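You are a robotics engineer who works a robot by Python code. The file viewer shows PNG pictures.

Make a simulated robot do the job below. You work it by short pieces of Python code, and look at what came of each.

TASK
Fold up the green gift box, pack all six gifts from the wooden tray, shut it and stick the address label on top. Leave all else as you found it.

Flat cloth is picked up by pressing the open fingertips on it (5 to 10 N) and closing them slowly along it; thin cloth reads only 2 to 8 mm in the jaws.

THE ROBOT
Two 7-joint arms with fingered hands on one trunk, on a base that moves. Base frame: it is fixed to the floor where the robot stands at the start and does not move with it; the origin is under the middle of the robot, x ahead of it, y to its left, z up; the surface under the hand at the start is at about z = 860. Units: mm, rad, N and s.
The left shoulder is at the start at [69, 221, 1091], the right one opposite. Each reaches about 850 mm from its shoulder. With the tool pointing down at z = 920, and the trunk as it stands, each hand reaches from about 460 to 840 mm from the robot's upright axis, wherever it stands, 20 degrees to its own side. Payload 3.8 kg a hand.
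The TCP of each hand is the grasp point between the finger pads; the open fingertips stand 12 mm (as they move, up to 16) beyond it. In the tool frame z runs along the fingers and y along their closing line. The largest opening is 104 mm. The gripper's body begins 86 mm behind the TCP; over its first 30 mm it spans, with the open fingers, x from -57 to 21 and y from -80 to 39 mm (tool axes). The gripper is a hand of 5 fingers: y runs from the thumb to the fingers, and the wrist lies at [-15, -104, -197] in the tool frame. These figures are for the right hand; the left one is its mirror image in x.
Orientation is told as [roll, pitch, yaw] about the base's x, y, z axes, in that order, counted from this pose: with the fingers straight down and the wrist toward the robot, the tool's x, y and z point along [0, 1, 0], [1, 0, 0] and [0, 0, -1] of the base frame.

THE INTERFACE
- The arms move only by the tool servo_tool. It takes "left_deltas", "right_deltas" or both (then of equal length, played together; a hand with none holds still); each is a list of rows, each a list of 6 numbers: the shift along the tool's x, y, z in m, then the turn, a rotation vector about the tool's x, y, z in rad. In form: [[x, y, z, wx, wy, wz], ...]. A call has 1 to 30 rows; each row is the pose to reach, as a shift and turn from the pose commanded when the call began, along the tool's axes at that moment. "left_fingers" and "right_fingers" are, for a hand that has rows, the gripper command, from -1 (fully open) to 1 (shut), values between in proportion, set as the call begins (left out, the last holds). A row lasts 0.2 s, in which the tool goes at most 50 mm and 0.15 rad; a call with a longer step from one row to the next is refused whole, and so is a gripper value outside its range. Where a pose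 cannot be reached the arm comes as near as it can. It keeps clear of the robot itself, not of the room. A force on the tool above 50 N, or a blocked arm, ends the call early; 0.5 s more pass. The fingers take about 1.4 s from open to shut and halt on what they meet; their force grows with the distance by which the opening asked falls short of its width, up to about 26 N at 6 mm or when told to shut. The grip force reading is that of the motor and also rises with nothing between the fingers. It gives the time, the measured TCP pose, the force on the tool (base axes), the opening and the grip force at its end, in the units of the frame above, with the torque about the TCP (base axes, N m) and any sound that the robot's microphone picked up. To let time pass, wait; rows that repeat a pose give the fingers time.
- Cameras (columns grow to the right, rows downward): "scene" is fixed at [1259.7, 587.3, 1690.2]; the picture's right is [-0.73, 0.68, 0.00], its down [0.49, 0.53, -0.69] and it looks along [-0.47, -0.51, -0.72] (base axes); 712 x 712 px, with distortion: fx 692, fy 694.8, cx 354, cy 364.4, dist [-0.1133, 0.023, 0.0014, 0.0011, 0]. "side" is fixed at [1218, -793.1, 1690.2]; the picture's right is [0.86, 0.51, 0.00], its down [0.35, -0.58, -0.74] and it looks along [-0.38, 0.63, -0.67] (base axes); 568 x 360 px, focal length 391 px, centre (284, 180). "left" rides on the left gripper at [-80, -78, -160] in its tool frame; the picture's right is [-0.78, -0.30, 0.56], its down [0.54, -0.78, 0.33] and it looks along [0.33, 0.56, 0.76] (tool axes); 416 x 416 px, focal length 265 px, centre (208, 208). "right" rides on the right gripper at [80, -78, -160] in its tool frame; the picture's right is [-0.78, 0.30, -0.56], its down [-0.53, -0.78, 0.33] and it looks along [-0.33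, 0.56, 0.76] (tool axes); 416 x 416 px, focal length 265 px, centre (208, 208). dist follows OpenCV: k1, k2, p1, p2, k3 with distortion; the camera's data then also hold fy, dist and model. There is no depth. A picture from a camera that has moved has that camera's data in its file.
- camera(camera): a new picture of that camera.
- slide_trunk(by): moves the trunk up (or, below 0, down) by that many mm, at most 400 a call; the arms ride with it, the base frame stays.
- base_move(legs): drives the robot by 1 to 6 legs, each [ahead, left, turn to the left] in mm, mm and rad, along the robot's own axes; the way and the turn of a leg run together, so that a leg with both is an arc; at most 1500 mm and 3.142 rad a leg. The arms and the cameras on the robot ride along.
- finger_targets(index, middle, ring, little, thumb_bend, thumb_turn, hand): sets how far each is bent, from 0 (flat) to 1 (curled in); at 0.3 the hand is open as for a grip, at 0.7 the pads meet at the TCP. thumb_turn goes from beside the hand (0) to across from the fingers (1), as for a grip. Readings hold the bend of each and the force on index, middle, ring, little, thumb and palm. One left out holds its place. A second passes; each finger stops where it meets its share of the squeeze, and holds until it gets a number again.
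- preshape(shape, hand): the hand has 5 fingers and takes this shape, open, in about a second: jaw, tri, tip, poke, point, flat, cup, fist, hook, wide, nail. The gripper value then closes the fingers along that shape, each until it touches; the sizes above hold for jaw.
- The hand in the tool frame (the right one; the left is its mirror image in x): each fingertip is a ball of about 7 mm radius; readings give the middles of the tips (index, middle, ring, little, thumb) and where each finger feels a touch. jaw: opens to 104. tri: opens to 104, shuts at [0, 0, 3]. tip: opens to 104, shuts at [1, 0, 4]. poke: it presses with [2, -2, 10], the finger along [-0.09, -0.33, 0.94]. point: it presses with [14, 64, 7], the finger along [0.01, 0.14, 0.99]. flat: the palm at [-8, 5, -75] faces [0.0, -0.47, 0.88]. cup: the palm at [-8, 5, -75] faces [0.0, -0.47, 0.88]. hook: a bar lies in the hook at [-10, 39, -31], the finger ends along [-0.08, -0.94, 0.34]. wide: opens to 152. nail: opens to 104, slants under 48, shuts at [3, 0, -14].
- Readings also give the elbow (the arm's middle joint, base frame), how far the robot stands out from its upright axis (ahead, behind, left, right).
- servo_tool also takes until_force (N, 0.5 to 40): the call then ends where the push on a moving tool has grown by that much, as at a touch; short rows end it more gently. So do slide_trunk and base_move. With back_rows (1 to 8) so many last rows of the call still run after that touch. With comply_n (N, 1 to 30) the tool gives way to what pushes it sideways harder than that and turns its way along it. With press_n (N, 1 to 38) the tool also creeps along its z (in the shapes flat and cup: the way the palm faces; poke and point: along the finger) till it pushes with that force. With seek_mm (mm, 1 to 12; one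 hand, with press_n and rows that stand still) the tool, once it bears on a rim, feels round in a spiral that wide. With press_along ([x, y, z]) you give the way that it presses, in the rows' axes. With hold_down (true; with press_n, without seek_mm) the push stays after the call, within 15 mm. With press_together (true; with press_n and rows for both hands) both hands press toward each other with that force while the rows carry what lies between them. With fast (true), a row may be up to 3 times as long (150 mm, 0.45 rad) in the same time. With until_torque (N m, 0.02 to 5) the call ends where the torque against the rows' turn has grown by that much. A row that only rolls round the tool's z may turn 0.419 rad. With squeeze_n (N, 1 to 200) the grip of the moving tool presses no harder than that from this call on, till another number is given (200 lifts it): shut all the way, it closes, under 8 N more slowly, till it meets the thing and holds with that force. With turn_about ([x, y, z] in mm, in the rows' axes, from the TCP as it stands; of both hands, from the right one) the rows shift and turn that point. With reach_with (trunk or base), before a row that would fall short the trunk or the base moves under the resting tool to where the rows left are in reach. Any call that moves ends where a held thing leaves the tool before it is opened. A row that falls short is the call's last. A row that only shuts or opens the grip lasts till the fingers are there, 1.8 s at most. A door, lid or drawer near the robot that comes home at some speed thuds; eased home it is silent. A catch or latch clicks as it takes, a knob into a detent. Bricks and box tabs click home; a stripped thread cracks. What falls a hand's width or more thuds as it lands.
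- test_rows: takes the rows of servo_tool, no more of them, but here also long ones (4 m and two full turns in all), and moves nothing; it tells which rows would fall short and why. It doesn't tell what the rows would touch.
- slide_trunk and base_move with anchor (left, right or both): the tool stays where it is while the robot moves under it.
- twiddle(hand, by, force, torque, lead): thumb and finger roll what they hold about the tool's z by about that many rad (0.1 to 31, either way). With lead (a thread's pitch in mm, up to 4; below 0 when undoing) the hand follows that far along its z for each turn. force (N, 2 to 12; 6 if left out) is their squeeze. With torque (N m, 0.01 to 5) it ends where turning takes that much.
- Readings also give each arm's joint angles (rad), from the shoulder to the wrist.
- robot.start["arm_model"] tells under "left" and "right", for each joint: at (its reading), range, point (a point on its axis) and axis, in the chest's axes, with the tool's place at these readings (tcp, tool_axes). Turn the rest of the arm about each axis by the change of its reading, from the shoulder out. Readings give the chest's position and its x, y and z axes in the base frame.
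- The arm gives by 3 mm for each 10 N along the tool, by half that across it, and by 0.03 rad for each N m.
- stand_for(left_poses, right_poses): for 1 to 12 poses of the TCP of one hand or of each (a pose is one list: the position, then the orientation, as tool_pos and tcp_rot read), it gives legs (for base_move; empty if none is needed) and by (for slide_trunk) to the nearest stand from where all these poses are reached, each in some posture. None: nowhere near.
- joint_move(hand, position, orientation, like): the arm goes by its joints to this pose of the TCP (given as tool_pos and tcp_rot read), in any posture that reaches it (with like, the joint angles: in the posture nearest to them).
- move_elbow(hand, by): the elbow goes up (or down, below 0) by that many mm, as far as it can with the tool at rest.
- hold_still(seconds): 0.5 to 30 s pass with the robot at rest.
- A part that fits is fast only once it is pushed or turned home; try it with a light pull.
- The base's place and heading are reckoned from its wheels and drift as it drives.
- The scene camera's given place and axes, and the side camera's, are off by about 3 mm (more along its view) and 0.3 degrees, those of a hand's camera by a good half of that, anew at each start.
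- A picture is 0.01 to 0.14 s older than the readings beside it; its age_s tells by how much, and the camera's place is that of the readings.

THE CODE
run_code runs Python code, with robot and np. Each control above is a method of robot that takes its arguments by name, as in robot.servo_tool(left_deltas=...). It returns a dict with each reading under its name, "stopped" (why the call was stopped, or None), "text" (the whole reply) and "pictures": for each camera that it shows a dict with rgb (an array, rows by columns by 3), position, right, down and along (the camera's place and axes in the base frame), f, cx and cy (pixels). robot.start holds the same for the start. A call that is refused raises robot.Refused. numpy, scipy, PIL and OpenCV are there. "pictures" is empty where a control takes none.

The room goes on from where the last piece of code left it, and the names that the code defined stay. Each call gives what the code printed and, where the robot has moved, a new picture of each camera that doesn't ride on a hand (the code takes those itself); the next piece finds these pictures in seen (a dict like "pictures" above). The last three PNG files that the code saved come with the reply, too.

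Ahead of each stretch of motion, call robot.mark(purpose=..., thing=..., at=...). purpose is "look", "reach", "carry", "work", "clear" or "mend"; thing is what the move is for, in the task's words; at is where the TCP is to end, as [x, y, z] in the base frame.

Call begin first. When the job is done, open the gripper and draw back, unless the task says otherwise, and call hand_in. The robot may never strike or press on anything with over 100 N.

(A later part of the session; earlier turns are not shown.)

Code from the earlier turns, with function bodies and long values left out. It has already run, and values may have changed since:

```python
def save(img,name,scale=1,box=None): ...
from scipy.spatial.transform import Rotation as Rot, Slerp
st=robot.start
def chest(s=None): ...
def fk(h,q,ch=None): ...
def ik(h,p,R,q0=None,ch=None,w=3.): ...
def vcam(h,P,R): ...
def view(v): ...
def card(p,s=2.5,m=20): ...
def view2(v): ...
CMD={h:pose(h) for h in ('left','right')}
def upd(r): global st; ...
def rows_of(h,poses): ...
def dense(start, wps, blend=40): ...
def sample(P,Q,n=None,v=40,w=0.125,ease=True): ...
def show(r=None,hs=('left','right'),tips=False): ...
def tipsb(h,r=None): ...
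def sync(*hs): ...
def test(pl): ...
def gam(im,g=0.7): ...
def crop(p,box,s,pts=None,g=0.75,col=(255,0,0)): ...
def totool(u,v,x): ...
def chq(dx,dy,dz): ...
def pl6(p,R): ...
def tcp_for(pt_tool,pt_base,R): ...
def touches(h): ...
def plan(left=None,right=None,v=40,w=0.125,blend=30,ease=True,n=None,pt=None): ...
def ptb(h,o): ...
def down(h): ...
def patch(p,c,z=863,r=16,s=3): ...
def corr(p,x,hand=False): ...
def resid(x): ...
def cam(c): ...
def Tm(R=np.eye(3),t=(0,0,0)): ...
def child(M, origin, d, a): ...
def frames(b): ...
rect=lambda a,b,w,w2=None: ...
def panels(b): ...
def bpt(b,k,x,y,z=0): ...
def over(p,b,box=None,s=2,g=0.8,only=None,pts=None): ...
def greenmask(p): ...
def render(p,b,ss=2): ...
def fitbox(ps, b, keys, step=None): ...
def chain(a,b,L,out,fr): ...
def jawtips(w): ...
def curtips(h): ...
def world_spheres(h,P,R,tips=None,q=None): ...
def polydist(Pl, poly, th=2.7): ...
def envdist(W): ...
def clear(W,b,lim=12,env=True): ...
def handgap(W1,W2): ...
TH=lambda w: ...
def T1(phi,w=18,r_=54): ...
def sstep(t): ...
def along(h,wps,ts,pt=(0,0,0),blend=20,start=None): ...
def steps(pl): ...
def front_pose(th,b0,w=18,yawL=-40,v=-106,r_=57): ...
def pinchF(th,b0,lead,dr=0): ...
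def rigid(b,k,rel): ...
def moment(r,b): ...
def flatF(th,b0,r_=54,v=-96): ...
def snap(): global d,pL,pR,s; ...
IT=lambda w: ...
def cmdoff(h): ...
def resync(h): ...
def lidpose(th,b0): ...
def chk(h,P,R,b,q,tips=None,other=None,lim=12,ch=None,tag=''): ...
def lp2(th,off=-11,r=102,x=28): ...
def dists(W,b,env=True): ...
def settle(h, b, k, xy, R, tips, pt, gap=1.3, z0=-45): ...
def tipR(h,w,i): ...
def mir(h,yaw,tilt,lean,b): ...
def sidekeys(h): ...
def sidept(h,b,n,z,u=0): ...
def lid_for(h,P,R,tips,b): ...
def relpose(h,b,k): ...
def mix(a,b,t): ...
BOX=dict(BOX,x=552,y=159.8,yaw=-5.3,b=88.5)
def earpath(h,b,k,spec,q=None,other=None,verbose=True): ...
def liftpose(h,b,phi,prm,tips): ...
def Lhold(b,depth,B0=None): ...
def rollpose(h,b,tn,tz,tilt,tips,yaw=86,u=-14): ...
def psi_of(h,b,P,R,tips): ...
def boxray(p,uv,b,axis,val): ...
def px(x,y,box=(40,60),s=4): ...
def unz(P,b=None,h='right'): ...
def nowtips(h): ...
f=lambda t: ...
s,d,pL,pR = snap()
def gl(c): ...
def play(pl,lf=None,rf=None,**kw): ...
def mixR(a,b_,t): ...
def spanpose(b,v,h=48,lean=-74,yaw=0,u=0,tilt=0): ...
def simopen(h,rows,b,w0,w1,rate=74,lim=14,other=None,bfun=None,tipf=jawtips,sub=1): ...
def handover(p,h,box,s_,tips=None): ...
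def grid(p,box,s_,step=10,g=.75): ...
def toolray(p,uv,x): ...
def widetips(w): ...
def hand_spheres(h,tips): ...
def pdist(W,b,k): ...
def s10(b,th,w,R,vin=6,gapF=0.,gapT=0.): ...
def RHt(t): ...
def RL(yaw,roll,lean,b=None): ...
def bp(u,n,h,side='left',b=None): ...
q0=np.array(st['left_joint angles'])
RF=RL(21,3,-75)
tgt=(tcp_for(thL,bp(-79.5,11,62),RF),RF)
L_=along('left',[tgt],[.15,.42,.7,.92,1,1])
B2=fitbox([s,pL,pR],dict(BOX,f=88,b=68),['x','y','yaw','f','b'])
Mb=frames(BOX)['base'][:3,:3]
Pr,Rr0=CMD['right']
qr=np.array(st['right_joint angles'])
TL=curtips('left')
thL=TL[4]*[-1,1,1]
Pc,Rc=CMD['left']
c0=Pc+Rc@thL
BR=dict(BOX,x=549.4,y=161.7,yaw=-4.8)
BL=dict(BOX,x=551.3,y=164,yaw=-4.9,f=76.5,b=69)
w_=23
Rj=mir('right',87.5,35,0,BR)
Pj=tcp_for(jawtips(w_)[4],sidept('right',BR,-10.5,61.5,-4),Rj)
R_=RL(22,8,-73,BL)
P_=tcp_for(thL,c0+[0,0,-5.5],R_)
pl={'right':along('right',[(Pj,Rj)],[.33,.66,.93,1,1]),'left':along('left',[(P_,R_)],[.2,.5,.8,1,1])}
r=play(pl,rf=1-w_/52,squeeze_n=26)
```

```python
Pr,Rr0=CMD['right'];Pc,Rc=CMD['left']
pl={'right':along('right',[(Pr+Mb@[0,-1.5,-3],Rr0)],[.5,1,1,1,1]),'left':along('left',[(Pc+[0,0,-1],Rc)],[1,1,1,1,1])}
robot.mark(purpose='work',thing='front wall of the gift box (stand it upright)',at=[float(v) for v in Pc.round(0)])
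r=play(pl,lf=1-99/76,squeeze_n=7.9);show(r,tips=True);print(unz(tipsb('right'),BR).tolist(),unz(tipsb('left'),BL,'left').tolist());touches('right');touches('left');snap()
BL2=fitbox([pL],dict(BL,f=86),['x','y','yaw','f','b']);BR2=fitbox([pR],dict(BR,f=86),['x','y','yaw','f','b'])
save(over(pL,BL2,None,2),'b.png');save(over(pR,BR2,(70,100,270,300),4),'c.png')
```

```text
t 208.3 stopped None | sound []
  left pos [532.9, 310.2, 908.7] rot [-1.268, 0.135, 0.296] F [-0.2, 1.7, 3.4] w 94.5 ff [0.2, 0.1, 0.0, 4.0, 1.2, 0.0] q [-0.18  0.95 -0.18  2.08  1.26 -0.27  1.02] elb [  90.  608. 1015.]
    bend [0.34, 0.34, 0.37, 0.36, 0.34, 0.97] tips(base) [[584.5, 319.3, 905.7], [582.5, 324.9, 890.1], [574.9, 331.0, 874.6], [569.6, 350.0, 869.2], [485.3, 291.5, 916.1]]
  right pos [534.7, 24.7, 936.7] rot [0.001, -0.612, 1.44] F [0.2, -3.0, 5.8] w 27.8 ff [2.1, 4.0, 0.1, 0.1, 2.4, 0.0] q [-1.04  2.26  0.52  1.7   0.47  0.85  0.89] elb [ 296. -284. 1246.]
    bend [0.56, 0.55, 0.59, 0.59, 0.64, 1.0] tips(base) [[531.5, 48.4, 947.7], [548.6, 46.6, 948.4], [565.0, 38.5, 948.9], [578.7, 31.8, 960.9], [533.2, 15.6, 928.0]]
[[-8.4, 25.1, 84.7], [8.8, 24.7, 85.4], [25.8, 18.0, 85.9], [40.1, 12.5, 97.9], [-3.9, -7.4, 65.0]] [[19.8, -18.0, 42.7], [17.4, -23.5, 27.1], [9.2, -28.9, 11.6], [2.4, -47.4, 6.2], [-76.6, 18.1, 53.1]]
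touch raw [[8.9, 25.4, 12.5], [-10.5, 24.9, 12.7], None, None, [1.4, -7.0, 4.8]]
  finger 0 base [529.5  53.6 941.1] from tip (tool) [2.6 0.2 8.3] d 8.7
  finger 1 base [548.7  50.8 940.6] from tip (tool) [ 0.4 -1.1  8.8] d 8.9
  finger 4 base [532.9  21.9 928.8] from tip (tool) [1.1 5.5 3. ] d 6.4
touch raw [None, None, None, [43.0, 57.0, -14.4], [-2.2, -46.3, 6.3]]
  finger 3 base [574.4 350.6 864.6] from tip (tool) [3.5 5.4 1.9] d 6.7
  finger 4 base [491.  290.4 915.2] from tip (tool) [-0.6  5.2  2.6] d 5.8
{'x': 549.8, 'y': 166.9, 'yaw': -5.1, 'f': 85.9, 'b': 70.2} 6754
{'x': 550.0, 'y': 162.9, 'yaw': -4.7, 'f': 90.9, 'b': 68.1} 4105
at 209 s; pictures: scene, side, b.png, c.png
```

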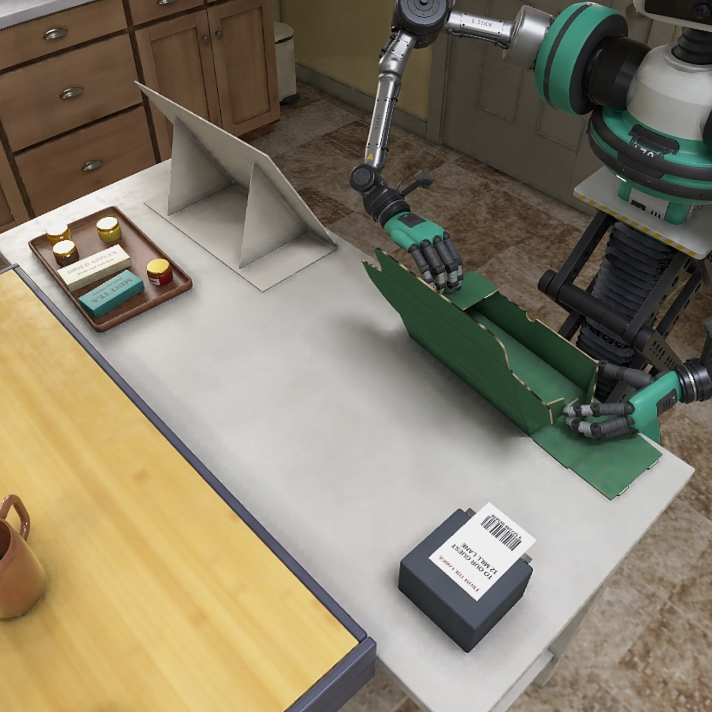

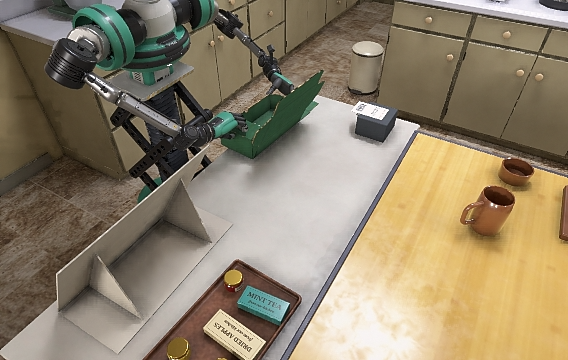

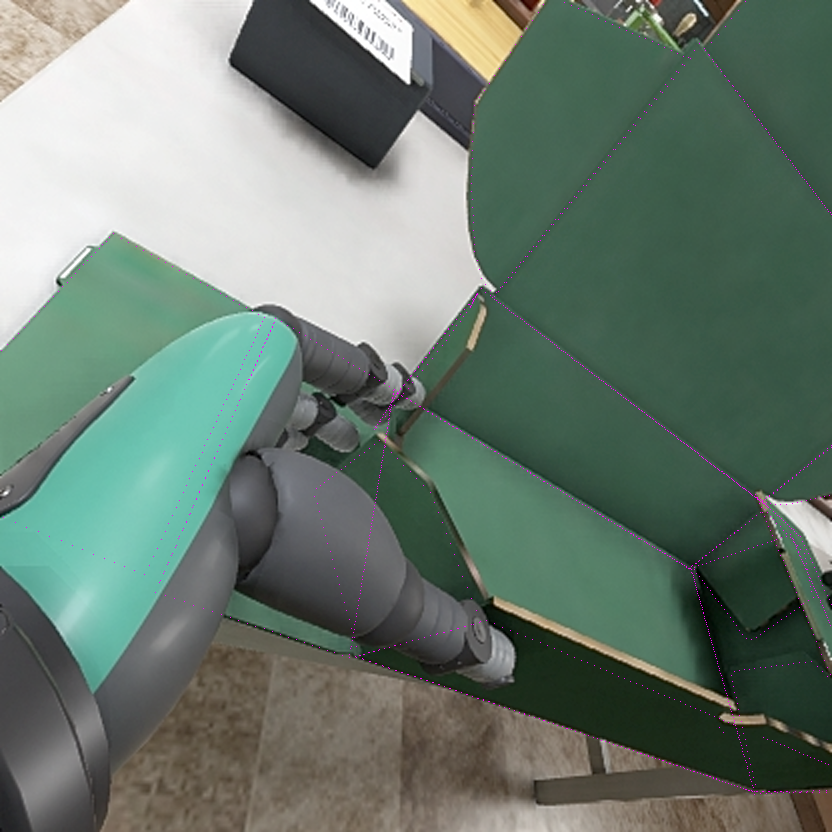

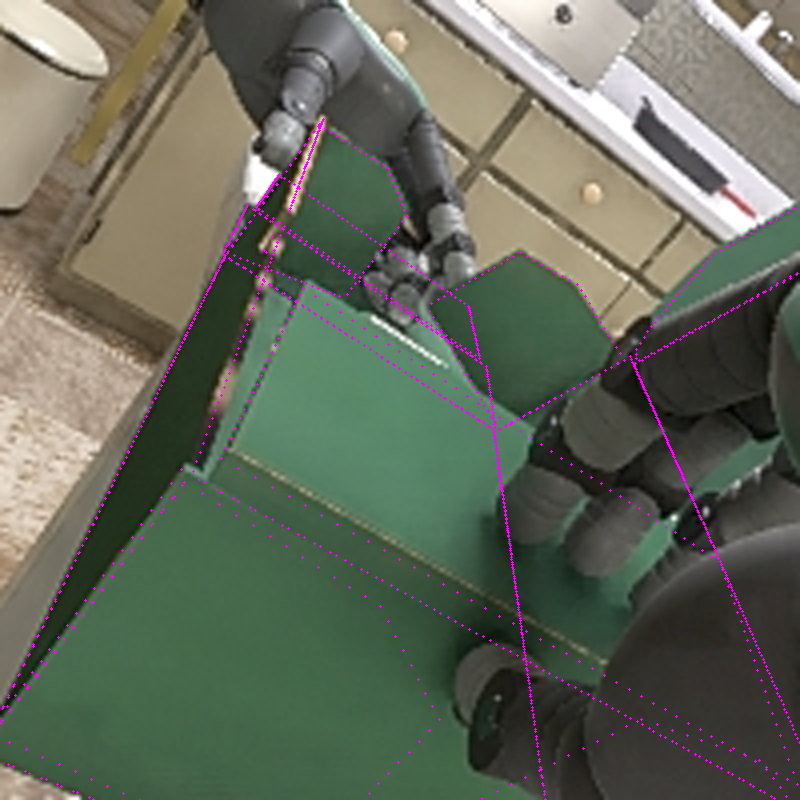

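```python
BL=dict(BOX,x=550.5,y=164.5,yaw=-4.9,f=89,b=68.5,bl=72,fl=57);BR=dict(BR,x=550,y=162.5,yaw=-4.7,f=90,b=68.5)
Mb=frames(BL)['base'][:3,:3];q0=np.array(st['left_joint angles'])
def s24(b,w,yaw,lean,hi,vin,gap=0.):
    tips=widetips(w);T=tips*[-1,1,1];S=hand_spheres('left',tips)
    from scipy.optimize import brentq
    roll=brentq(lambda r_:(RL(yaw,r_,lean,b)@(T[0]-T[4]))[2]-(hi-6.5),-50,10);R_=RL(yaw,roll,lean,b)
    for u in np.arange(130,60,-.5):
        P=tcp_for(T[0],bp(u,vin+2.5,hi,'left',b),R_);W=S.copy();W[:,:3]=S[:,:3]@R_.T+P
        if pdist(W[W[:,4]<4],b,'back')[0]<gap+1.3:break
    return P,R_,roll,unz(T@R_.T+P,b,'left')
for yaw,lean in ((-15,-62),(-25,-62),(-25,-72),(-20,-52)):
    print('--',yaw,lean)
    for th,w,hi in ((68.5,120,52),(90,102,48)):
        bb=dict(BL,b=th);P,R_,roll,U=s24(bb,w,yaw,lean,hi,12);print(th,w,'roll',round(roll,1),'idx',U[0],'thumb',U[4]);chk('left',P,R_,bb,q0,widetips(w),None,lim=14)
```

```text
-- -15 -62
68.5 120 roll -17.6 idx [108.5  14.5  52. ] thumb [-14.8 -22.4   6.5]
 [611. 302. 889.] ik 0.0 0.0 m 0.78 [ 0.49  0.59 -0.33  1.27  2.05 -1.05 -0.5 ]  | thumb-fl:-1 thumb-ol:-1 idx-back:1 idx-bl:1 idx-wl:1 thumb-table:2 idx-lid:5
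90 102 roll -18.4 idx [85.  14.5 48. ] thumb [-19.8 -17.4   6.5]
 [597. 306. 889.] ik 0.0 0.0 m 0.7 [ 0.45  0.65 -0.36  1.33  2.13 -1.01 -0.53]  | thumb-fl:-6 thumb-ol:-1 idx-back:1 idx-bl:2 thumb-table:2 idx-wl:11 thumb-base:11 idx-lid:13 mid-back:13
-- -25 -62
68.5 120 roll -17.6 idx [106.   14.5  52. ] thumb [ -9.  -43.3   6.5]
 [613. 312. 889.] ik 0.0 0.0 m 0.62 [ 0.65  0.48 -0.28  1.    1.96 -1.36 -0.58]  | thumb-ol:-1 idx-back:1 idx-bl:2 idx-wl:2 thumb-table:2 thumb-fl:4 idx-lid:5
90 102 roll -18.4 idx [82.5 14.5 48. ] thumb [-15.2 -35.1   6.5]
 [600. 314. 889.] ik 0.0 0.0 m 0.64 [ 0.59  0.51 -0.26  1.08  1.98 -1.34 -0.58]  | thumb-fl:-6 thumb-ol:-1 idx-back:1 thumb-table:2 idx-bl:3 mid-back:11 idx-wl:12 idx-lid:13
-- -25 -72
68.5 120 roll -17.4 idx [103.5  14.5  52. ] thumb [-11.9 -42.5   6.5]
 [610. 312. 889.] ik 0.0 0.0 m 0.46 [ 0.74  0.4  -0.22  0.76  1.98 -1.51 -0.61]  | thumb-ol:-1 idx-back:1 palm-table:1 idx-bl:2 palm-il:2 thumb-fl:2 thumb-table:2 wrist-table:3 idx-wl:4
90 102 roll -18.1 idx [81.  14.5 48. ] thumb [-17.1 -34.3   6.5]
 [598. 314. 889.] ik 0.0 0.0 m 0.53 [ 0.69  0.48 -0.36  0.85  2.15 -1.45 -0.63]  | thumb-fl:-7 thumb-ol:-1 palm-il:0 palm-table:0 idx-back:1 wrist-table:1 idx-bl:2 thumb-table:2 lit-table:3
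-- -20 -52
68.5 120 roll -17.9 idx [110.5  14.5  52. ] thumb [ -8.9 -33.7   6.5]
 [615. 308. 889.] ik 0.0 0.0 m 0.9 [ 0.52  0.6  -0.31  1.31  1.89 -1.08 -0.48]  | idx-wl:-2 thumb-ol:-1 thumb-fl:0 idx-back:1 idx-bl:2 thumb-table:2 idx-lid:5
90 102 roll -18.7 idx [85.  14.5 48. ] thumb [-16.3 -27.2   6.5]
 [600. 311. 890.] ik 0.0 0.0 m 0.84 [ 0.47  0.68 -0.36  1.39  1.99 -1.01 -0.51]  | thumb-fl:-5 thumb-ol:-1 idx-back:1 idx-bl:2 thumb-table:2 idx-wl:7 idx-lid:11 mid-back:14
at 209 s; pictures: none, as the robot has not moved
```

```python
for yaw,lean in ((-24,-58),(-24,-64)):
    print('--',yaw,lean)
    for th,w,hi in ((68.5,100,49),(79,89,50),(90,78,50)):
        bb=dict(BL,b=th);P,R_,roll,U=s24(bb,w,yaw,lean,hi,12);print(th,w,'roll',round(roll,1),'idx',U[0],'thumb',U[4]);chk('left',P,R_,bb,q0,widetips(w),None,lim=14)
P24,R24,_,U=s24(BL,100,-24,-61,49,12,gap=2.5)
Pc,Rc=CMD['left']
wps=[(Pc+Mb@[-2,16,7],mixR(Rc,R24,.04)),(Pc+Mb@[8,45,14],mixR(Rc,R24,.25)),(P24+Mb@[-12,55,16],mixR(Rc,R24,.7)),(P24+Mb@[5,26,9],mixR(Rc,R24,.97)),(P24+Mb@[1,2,5],R24),(P24+[0,0,-3.5],R24)]
pl=plan(left=wps,v=24,w=.11,blend=8);steps(pl)
simopen('left',pl['left'],BL,94,100,tipf=widetips,lim=10);p24=pl
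```

```text
-- -24 -58
68.5 100 roll -19.4 idx [106.   14.5  49. ] thumb [  9.9 -32.7   6.5]
 [624. 311. 890.] ik 0.0 0.0 m 0.72 [ 0.66  0.53 -0.35  1.04  2.   -1.26 -0.62]  | thumb-ol:-1 idx-back:1 idx-bl:2 thumb-table:2 idx-wl:3 idx-lid:6
79 89 roll -22.2 idx [91.  14.5 50. ] thumb [  6.2 -27.6   6.5]
 [614. 310. 891.] ik 0.0 0.0 m 0.75 [ 0.61  0.56 -0.36  1.1   2.08 -1.22 -0.67]  | thumb-ol:-1 idx-back:1 idx-bl:2 thumb-table:2 idx-wl:4 thumb-bl:6 idx-lid:7 mid-back:13
90 78 roll -25.0 idx [79.5 14.5 50. ] thumb [  5.9 -22.7   6.5]
 [608. 308. 891.] ik 0.0 0.0 m 0.74 [ 0.57  0.55 -0.33  1.13  2.09 -1.22 -0.71]  | thumb-bl:-3 thumb-ol:-1 idx-back:1 thumb-table:2 idx-bl:5 idx-wl:8 idx-lid:10 mid-back:10 mid-bl:14
-- -24 -64
68.5 100 roll -19.2 idx [104.5  14.5  49. ] thumb [  8.2 -32.2   6.5]
 [622. 311. 890.] ik 0.0 0.0 m 0.58 [ 0.69  0.43 -0.22  0.91  1.93 -1.4  -0.62]  | thumb-ol:-1 idx-back:1 idx-bl:2 thumb-table:2 idx-wl:5 idx-lid:7 palm-table:13
79 89 roll -22.0 idx [90.  14.5 50. ] thumb [  5.  -27.2   6.5]
 [613. 309. 890.] ik 0.0 0.0 m 0.62 [ 0.65  0.47 -0.28  0.96  2.04 -1.35 -0.67]  | thumb-ol:-1 idx-back:1 thumb-table:2 idx-bl:3 thumb-bl:6 idx-wl:7 idx-lid:8 mid-back:12
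90 78 roll -24.8 idx [79.5 14.5 50. ] thumb [  5.7 -22.2   6.5]
 [608. 307. 890.] ik 0.0 0.0 m 0.61 [ 0.61  0.45 -0.23  0.99  2.04 -1.37 -0.71]  | thumb-bl:-3 thumb-ol:-1 idx-back:1 thumb-table:2 idx-bl:6 idx-wl:10 mid-back:10 idx-lid:11 palm-il:13
left max step 19.1 0.105
1 w100 [532. 319. 910.] ik 0.0 0.0 m 0.42 [-0.19  0.98 -0.16  2.07  1.46 -0.25  0.85]  | lit-ol:-1 lit-sl:0 idx-bl:2 lit-il:2 lit-table:2 thumb-front:3 thumb-fl:4 mid-bl:6 ring-ol:8
2 w100 [536. 335. 916.] ik 0.0 0.0 m 0.48 [-0.2   0.87 -0.04  2.    1.71 -0.43  0.49]  | lit-sl:6 lit-il:7 lit-ol:7 thumb-fl:7 thumb-front:8 lit-table:9
3 w100 [543. 350. 919.] ik 0.0 0.0 m 0.58 [-0.14  0.79  0.02  1.91  1.85 -0.6   0.25]  | 
4 w100 [558. 356. 918.] ik 0.0 0.0 m 0.71 [-0.01  0.74 -0.    1.77  1.92 -0.75  0.09]  | 
5 w100 [576. 359. 914.] ik 0.0 0.0 m 0.86 [ 0.13  0.7  -0.05  1.62  1.96 -0.88 -0.05]  | 
6 w100 [595. 363. 911.] ik 0.0 0.0 m 0.85 [ 0.28  0.65 -0.09  1.45  1.98 -1.01 -0.18]  | 
7 w100 [613. 366. 907.] ik 0.0 0.0 m 0.83 [ 0.43  0.61 -0.14  1.26  1.99 -1.14 -0.32]  | 
8 w100 [623. 358. 904.] ik 0.0 0.0 m 0.74 [ 0.55  0.56 -0.18  1.12  1.98 -1.24 -0.43]  | 
9 w100 [629. 345. 901.] ik 0.0 0.0 m 0.66 [ 0.64  0.52 -0.22  1.    1.97 -1.32 -0.54]  | 
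10 w100 [631. 328. 898.] ik 0.0 0.0 m 0.61 [ 0.7   0.48 -0.25  0.93  1.95 -1.36 -0.61]  | thumb-ol:7 idx-wl:9 thumb-table:10
11 w100 [627. 313. 893.] ik 0.0 0.0 m 0.63 [ 0.68  0.46 -0.26  0.95  1.94 -1.35 -0.61]  | thumb-ol:2 idx-back:4 idx-wl:4 idx-bl:5 thumb-table:5 idx-lid:8
12 w100 [626. 311. 887.] ik 0.0 0.0 m 0.63 [ 0.68  0.45 -0.26  0.94  1.94 -1.35 -0.63]  | thumb-ol:-4 thumb-table:-1 idx-back:5 idx-bl:6 idx-wl:8
at 209 s; pictures: none, as the robot has not moved
```

```python
P24,R24,_,U=s24(BL,104,-24,-61,49,12,gap=2.5);print(U.tolist())
wps=[(Pc+Mb@[-6,5,8],Rc),(Pc+Mb@[2,42,15],mixR(Rc,R24,.2)),(P24+Mb@[-14,55,17],mixR(Rc,R24,.68)),(P24+Mb@[5,26,10],mixR(Rc,R24,.97)),(P24+Mb@[1,1,6],R24),(P24+[0,0,-4],R24)]
pl=plan(left=wps,v=23,w=.11,blend=5);pl['left'].append(pl['left'][-1]);steps(pl)
simopen('left',pl['left'],BL,94,104,tipf=widetips,lim=7)
robot.mark(purpose='reach',thing='back wall of the gift box',at=[float(v) for v in P24.round(0)])
r=play(pl,lf=1-104/76);show(r,tips=True);print(unz(tipsb('right'),BR).tolist(),unz(tipsb('left'),BL,'left').tolist());touches('right');touches('left');snap()
BR2=fitbox([pR],dict(BR,f=86),['x','y','yaw','f','b'])
save(over(pL,BL,None,2),'b.png');save(over(pR,BR2,(70,100,270,300),4),'c.png')
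```

```text
[[108.5, 14.5, 49.0], [116.1, 9.3, 34.7], [125.1, 0.6, 23.8], [137.7, -20.0, 20.7], [8.4, -34.2, 6.5]]
left max step 20.9 0.108
1 w104 [528. 315. 913.] ik 0.0 0.0 m 0.38 [-0.22  0.99 -0.15  2.1   1.31 -0.25  1.01]  | idx-bl:-1 lit-ol:1 mid-bl:2 lit-sl:4 lit-table:4 lit-il:5
2 w104 [533. 333. 918.] ik 0.0 0.0 m 0.46 [-0.22  0.85 -0.02  2.03  1.66 -0.44  0.54]  | 
3 w104 [540. 352. 921.] ik 0.0 0.0 m 0.57 [-0.15  0.78  0.04  1.92  1.82 -0.62  0.27]  | 
4 w104 [559. 356. 917.] ik 0.0 0.0 m 0.71 [-0.01  0.72  0.    1.77  1.89 -0.76  0.11]  | 
5 w104 [578. 360. 914.] ik 0.0 0.0 m 0.87 [ 0.14  0.68 -0.04  1.61  1.93 -0.9  -0.04]  | 
6 w104 [596. 364. 911.] ik 0.0 0.0 m 0.87 [ 0.29  0.64 -0.08  1.44  1.96 -1.03 -0.18]  | 
7 w104 [614. 367. 907.] ik 0.0 0.0 m 0.81 [ 0.44  0.6  -0.13  1.24  1.97 -1.16 -0.31]  | 
8 w104 [622. 356. 904.] ik 0.0 0.0 m 0.72 [ 0.55  0.55 -0.17  1.12  1.96 -1.25 -0.42]  | 
9 w104 [628. 344. 901.] ik 0.0 0.0 m 0.64 [ 0.65  0.51 -0.21  0.99  1.95 -1.34 -0.53]  | 
10 w104 [629. 326. 898.] ik 0.0 0.0 m 0.61 [ 0.69  0.47 -0.24  0.95  1.93 -1.37 -0.59]  | idx-wl:7
11 w104 [625. 313. 893.] ik 0.0 0.0 m 0.63 [ 0.68  0.46 -0.25  0.97  1.92 -1.35 -0.59]  | thumb-ol:2 idx-wl:3 idx-back:4 idx-bl:5 thumb-table:5
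12 w104 [624. 312. 886.] ik 0.0 0.0 m 0.63 [ 0.67  0.45 -0.25  0.95  1.92 -1.35 -0.61]  | thumb-ol:-5 thumb-table:-2 idx-back:5 idx-bl:6
13 w104 [624. 312. 886.] ik 0.0 0.0 m 0.63 [ 0.67  0.45 -0.25  0.95  1.92 -1.35 -0.61]  | thumb-ol:-5 thumb-table:-2 idx-back:5 idx-bl:6
t 211.7 stopped None | sound []
  left pos [624.1, 312.4, 888.0] rot [-1.061, -0.316, -0.509] F [1.0, 1.1, 6.1] w 96.5 ff [0.0, 0.0, 0.1, 0.0, 6.3, 0.0] q [ 0.69  0.48 -0.32  0.96  1.98 -1.32 -0.61] elb [280. 499. 990.]
    bend [0.31, 0.3, 0.3, 0.32, 0.35, 0.95] tips(base) [[666.8, 281.8, 908.2], [677.5, 285.4, 895.0], [686.8, 291.5, 883.5], [694.2, 314.1, 877.4], [572.7, 336.9, 872.3]]
  right pos [534.7, 24.7, 936.4] rot [0.001, -0.612, 1.44] F [0.5, -2.5, 6.0] w 27.8 ff [1.9, 3.6, 0.0, 0.0, 2.4, 0.0] q [-1.04  2.26  0.52  1.69  0.47  0.85  0.89] elb [ 298. -287. 1248.]
    bend [0.56, 0.55, 0.59, 0.59, 0.65, 1.0] tips(base) [[531.5, 48.4, 947.4], [548.6, 46.6, 948.1], [565.0, 38.5, 948.6], [578.7, 31.8, 960.6], [533.2, 15.6, 927.7]]
[[-9.1, 24.2, 84.4], [8.1, 23.9, 85.1], [25.1, 17.1, 85.6], [39.3, 11.5, 97.6], [-4.7, -8.3, 64.7]] [[105.9, 12.7, 45.2], [116.2, 8.2, 32.0], [125.0, 1.3, 20.5], [130.4, -21.8, 14.4], [7.4, -34.1, 9.3]]
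touch raw [[8.9, 25.7, 10.9], [-10.7, 24.7, 12.1], None, None, [1.4, -5.4, 5.1]]
  finger 0 base [529.4  52.9 942.3] from tip (tool) [2.6 0.5 6.7] d 7.2
  finger 1 base [548.8  50.2 940.7] from tip (tool) [ 0.2 -1.3  8.2] d 8.3
  finger 4 base [533.1  23.4 929.1] from tip (tool) [1.1 7.1 3.3] d 7.9
touch raw [None, None, None, None, [1.8, -66.0, 8.1]]
  finger 4 base [567.8 336.7 862.2] from tip (tool) [ 6.  -7.1  6.2] d 11.2
{'x': 549.9, 'y': 163.1, 'yaw': -4.7, 'f': 91.4, 'b': 68.2} 4173
at 212 s; pictures: scene, side, b.png, c.png
```

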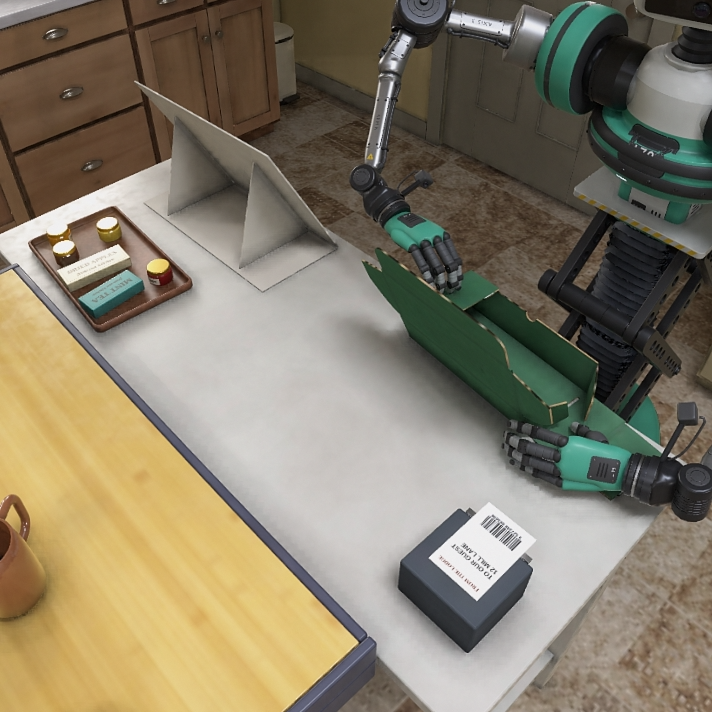

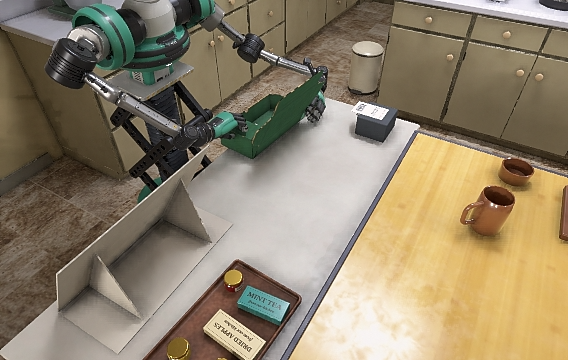

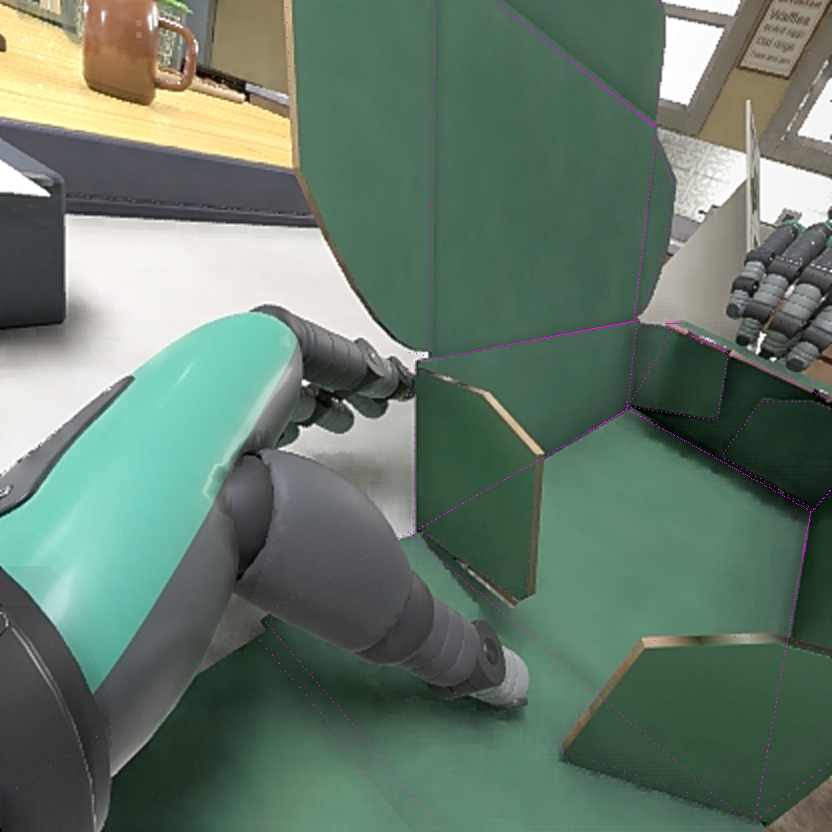

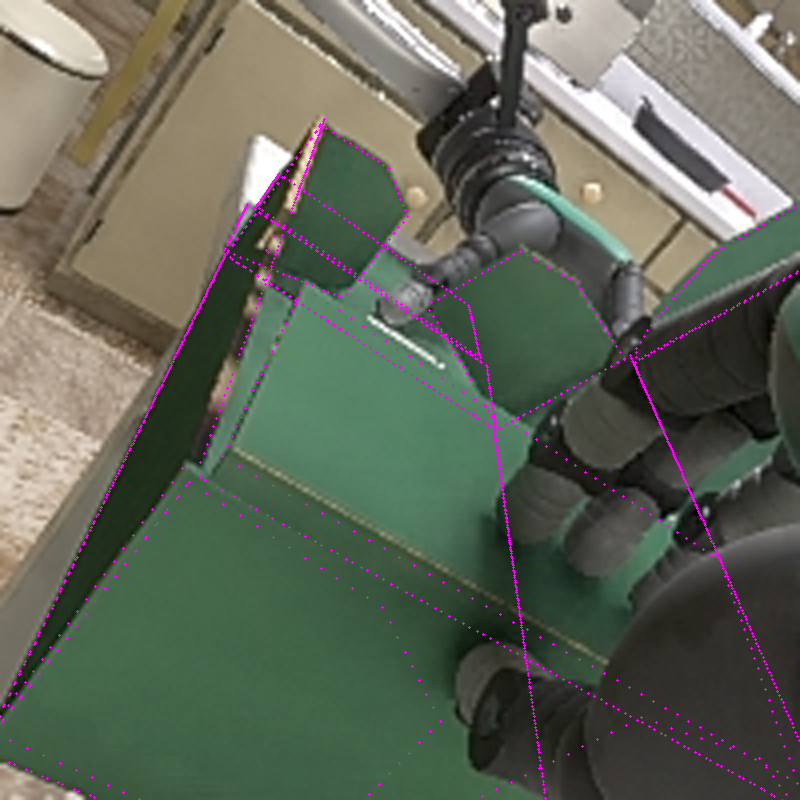

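```python
print(st['left_fingertips'])
Pr,Rr0=CMD['right']
robot.mark(purpose='work',thing='back wall of the gift box (stand it upright)',at=[610.,310.,889.])
r=play({'right':[(Pr+Mb@[0,.3,1.8],Rr0),(Pr+Mb@[0,.5,3],Rr0)]});show(r,hs=('right',))
Pc,Rc=CMD['left'];TLr=np.array(st['left_fingertips']);th0=Pc+Rc@TLr[4];print(unz(th0,BL,'left'),unz(Pc+Rc@TLr[0],BL,'left'))
def closing(dw,idx_t,th_t,Rg):
    T=TLr.copy();T[:4,1]-=dw/2;T[4,1]+=dw/2
    a=Rg@(T[0]-T[4]);b_=idx_t-th_t;ax=np.cross(a,b_);R_=Rot.from_rotvec(ax/np.linalg.norm(ax)*np.arccos(a@b_/np.linalg.norm(a)/np.linalg.norm(b_))).as_matrix()@Rg
    return tcp_for(T[4],th_t,R_),R_,T
for dw,tg in ((13,(91,13,48)),(24,(79.5,12,48))):
    P_,R_,T=closing(dw,bp(*tg,'left',BL),th0+[0,0,-1],Rc);print(dw,unz(T@R_.T+P_,BL,'left')[[0,4]].tolist());chk('left',P_,R_,dict(BL,b=79 if dw<20 else 90),q0,T*[-1,1,1],None,lim=12)
```

```text
[[-5.5, 55.9, 3.7], [11.6, 59.0, 3.7], [27.4, 60.3, 1.2], [42.6, 54.1, -17.0], [-4.2, -58.9, 1.9]]
t 213.2 stopped None | sound []
  right pos [533.9, 25.1, 939.0] rot [0.001, -0.61, 1.44] F [1.0, -2.5, 1.9] w 27.4 ff [1.0, 1.5, 0.0, 0.1, 2.0, 0.0] q [-1.04  2.26  0.52  1.7   0.47  0.84  0.89] elb [ 298. -286. 1250.]
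[[  8.4 -34.8   7.1]] [[107.5  12.4  44.7]]
13 [[90.0, 12.4, 47.5], [8.4, -34.8, 6.1]]
 [616. 312. 887.] ik 0.0 0.0 m 0.54 [ 0.7   0.43 -0.22  0.89  1.93 -1.44 -0.73]  | thumb-ol:-1 idx-back:2 thumb-table:2 idx-bl:5 idx-wl:8 idx-lid:10 thumb-bl:11
24 [[77.4, 10.6, 46.7], [8.4, -34.8, 6.1]]
 [610. 314. 887.] ik 0.0 0.0 m 0.5 [ 0.71  0.43 -0.25  0.86  1.97 -1.48 -0.8 ]  | idx-back:-1 thumb-ol:-1 thumb-table:2 idx-bl:4 thumb-bl:8 mid-back:10 idx-wl:11
at 213 s; pictures: scene, side
```

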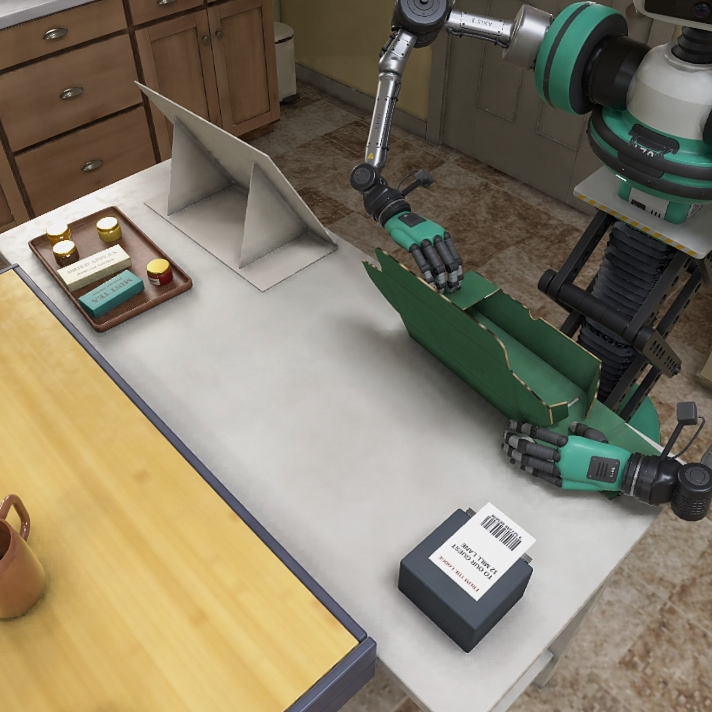

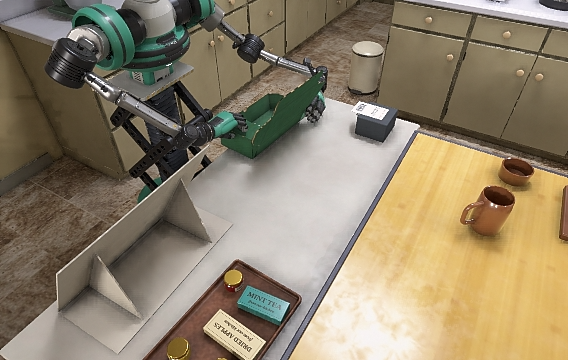

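```python
P_,R_,T=closing(22,bp(80,12.5,48,'left',BL),th0+[0,0,-1.5],Rc);print(unz(T@R_.T+P_,BL,'left')[[0,4]].tolist())
rows=along('left',[(P_,R_)],[.5,.92,1,1,1])
r=play({'left':rows},lf=1-82/76,squeeze_n=20);show(r,tips=True);print(unz(tipsb('right'),BR).tolist(),unz(tipsb('left'),BL,'left').tolist());touches('right');touches('left');snap()
BR2=fitbox([pR,s],dict(BR,f=86,b=85),['x','y','yaw','f','b'])
save(over(pL,BR2,None,2),'b.png');save(over(pR,BR2,(70,100,270,300),4),'c.png')
```

```text
[[78.7, 11.7, 47.2], [8.4, -34.8, 5.6]]
t 214.9 stopped None | sound []
  left pos [610.3, 311.8, 885.5] rot [-1.018, -0.45, -0.633] F [0.2, -0.2, 0.4] w 44.1 ff [0.5, 0.1, 0.0, 0.0, 0.4, 0.1] q [ 0.71  0.46 -0.3   0.87  2.01 -1.45 -0.8 ] elb [289. 495. 989.]
    bend [0.51, 0.53, 0.53, 0.53, 0.56, 1.0] tips(base) [[628.1, 290.3, 901.4], [636.9, 296.3, 887.6], [649.0, 301.3, 876.8], [662.5, 313.8, 872.2], [592.8, 322.7, 875.0]]
  right pos [534.6, 24.8, 938.3] rot [0.003, -0.609, 1.442] F [0.2, -0.3, 1.7] w 27.6 ff [1.1, 1.2, 0.0, 0.0, 0.9, 0.0] q [-1.04  2.26  0.52  1.7   0.47  0.84  0.89] elb [ 296. -290. 1252.]
    bend [0.58, 0.56, 0.6, 0.6, 0.65, 1.0] tips(base) [[530.5, 46.4, 949.5], [548.4, 47.3, 949.4], [564.6, 37.6, 950.0], [578.6, 31.3, 961.2], [533.8, 16.9, 929.9]]
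[[-9.9, 22.2, 86.5], [7.8, 24.5, 86.4], [24.8, 16.3, 87.0], [39.3, 11.1, 98.2], [-4.2, -7.0, 66.9]] [[66.6, 7.6, 38.4], [74.8, 0.8, 24.6], [86.5, -5.2, 13.8], [98.8, -18.8, 9.2], [28.7, -21.7, 12.0]]
touch raw [[9.3, 23.8, 10.2], [-8.4, 23.8, 12.5], None, None, [1.0, -4.6, 4.8]]
  finger 0 base [528.6  51.1 943.6] from tip (tool) [2.5 0.3 7.4] d 7.8
  finger 1 base [546.3  50.2 941.6] from tip (tool) [ 2.4 -2.3  7.9] d 8.6
  finger 4 base [533.5  23.9 931.7] from tip (tool) [1.2 6.7 2.5] d 7.3
touch raw [[-11.2, 27.7, 4.5], None, None, None, [-4.6, -26.1, 11.0]]
  finger 0 base [622.2 291.1 904. ] from tip (tool) [-5.5 -3.6  0. ] d 6.6
  finger 4 base [585.  315.7 872.5] from tip (tool) [-4.2 -3.1  9.4] d 10.8
{'x': 535.6, 'y': 167.3, 'yaw': 1.3, 'f': 80.3, 'b': 68.6} 6263
at 215 s; pictures: scene, side, b.png, c.png
```

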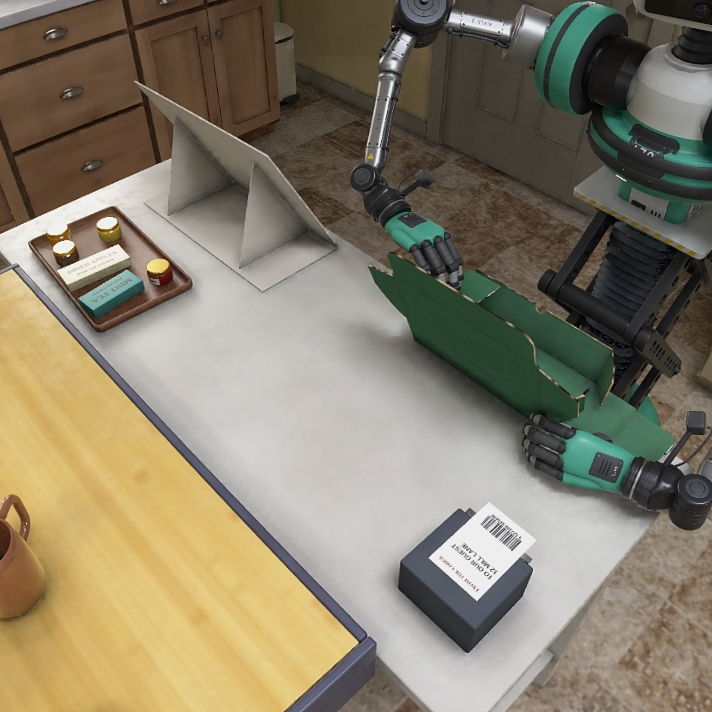

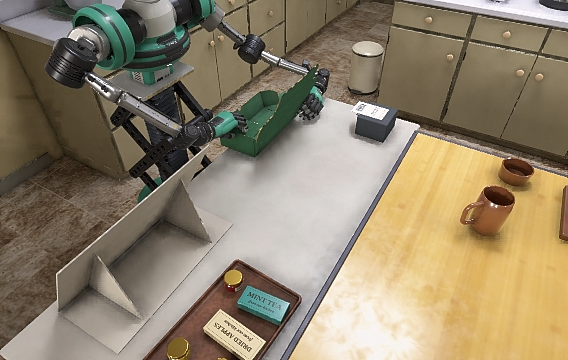

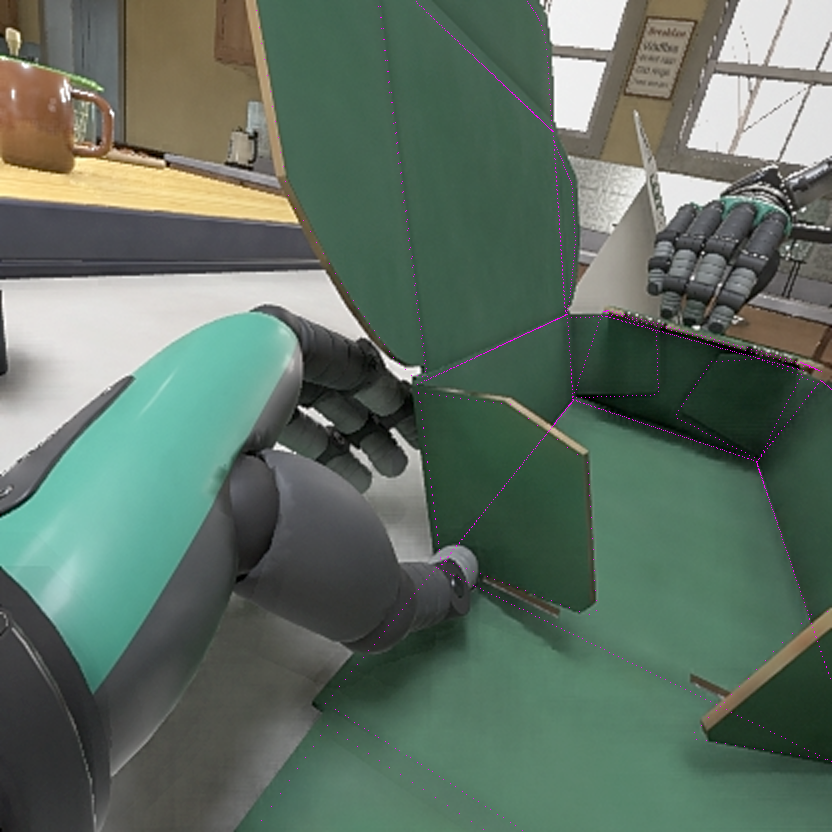

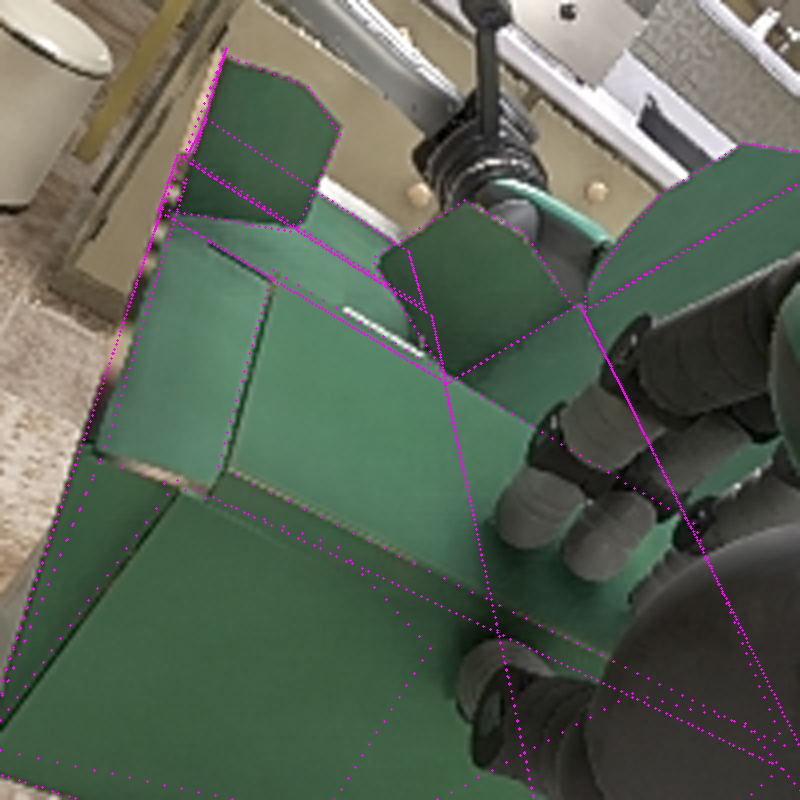

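```python
print(resync('left'),resync('right'))
BR=fitbox([pR],BR2,['x','y','yaw','f','b']);BL=fitbox([pL],BR2,['x','y','yaw','f','b']);BS=fitbox([s,d],BR2,['x','y','yaw','f','b'])
save(np.hstack([over(pR,dict(BR,f=a),(55,200,135,310),5,only=['fr','or','front','base']) for a in (77,79,81)]),'c.png')
save(over(s,BS,(350,220,712,520),2.5),'a.png')
save(np.hstack([over(pL,BL,(270,130,416,260),4,only=['fr','br','or','sr','ir','front','back']),crop(pL,(270,130,416,260),4,g=.5)]),'b.png')
print(unz(tipsb('right'),BR).tolist(),unz(tipsb('left'),BL,'left').tolist());print(fk('left',np.array(st['left_joint angles']))[2][5])
```

```text
[-1.1  2.1  0.4] [-0.2  0.9  0.2]
{'x': 536.2, 'y': 167.2, 'yaw': 1.2, 'f': 81.5, 'b': 68.5} 4621
{'x': 537.5, 'y': 167.9, 'yaw': 1.0, 'f': 80.3, 'b': 69.9} 2730
{'x': 534.4, 'y': 169.7, 'yaw': 1.2, 'f': 81.9, 'b': 68.4} 1741
[[-8.2, 18.8, 86.5], [9.7, 19.3, 86.4], [25.7, 9.4, 87.0], [39.6, 2.7, 98.2], [-5.6, -10.7, 66.9]] [[92.7, 18.7, 38.4], [101.6, 12.8, 24.6], [113.8, 8.1, 13.8], [127.5, -4.2, 9.2], [58.0, -14.3, 12.0]]
[606.6  532.61 922.91]
at 215 s; pictures: scene, side, c.png, a.png, b.png
```

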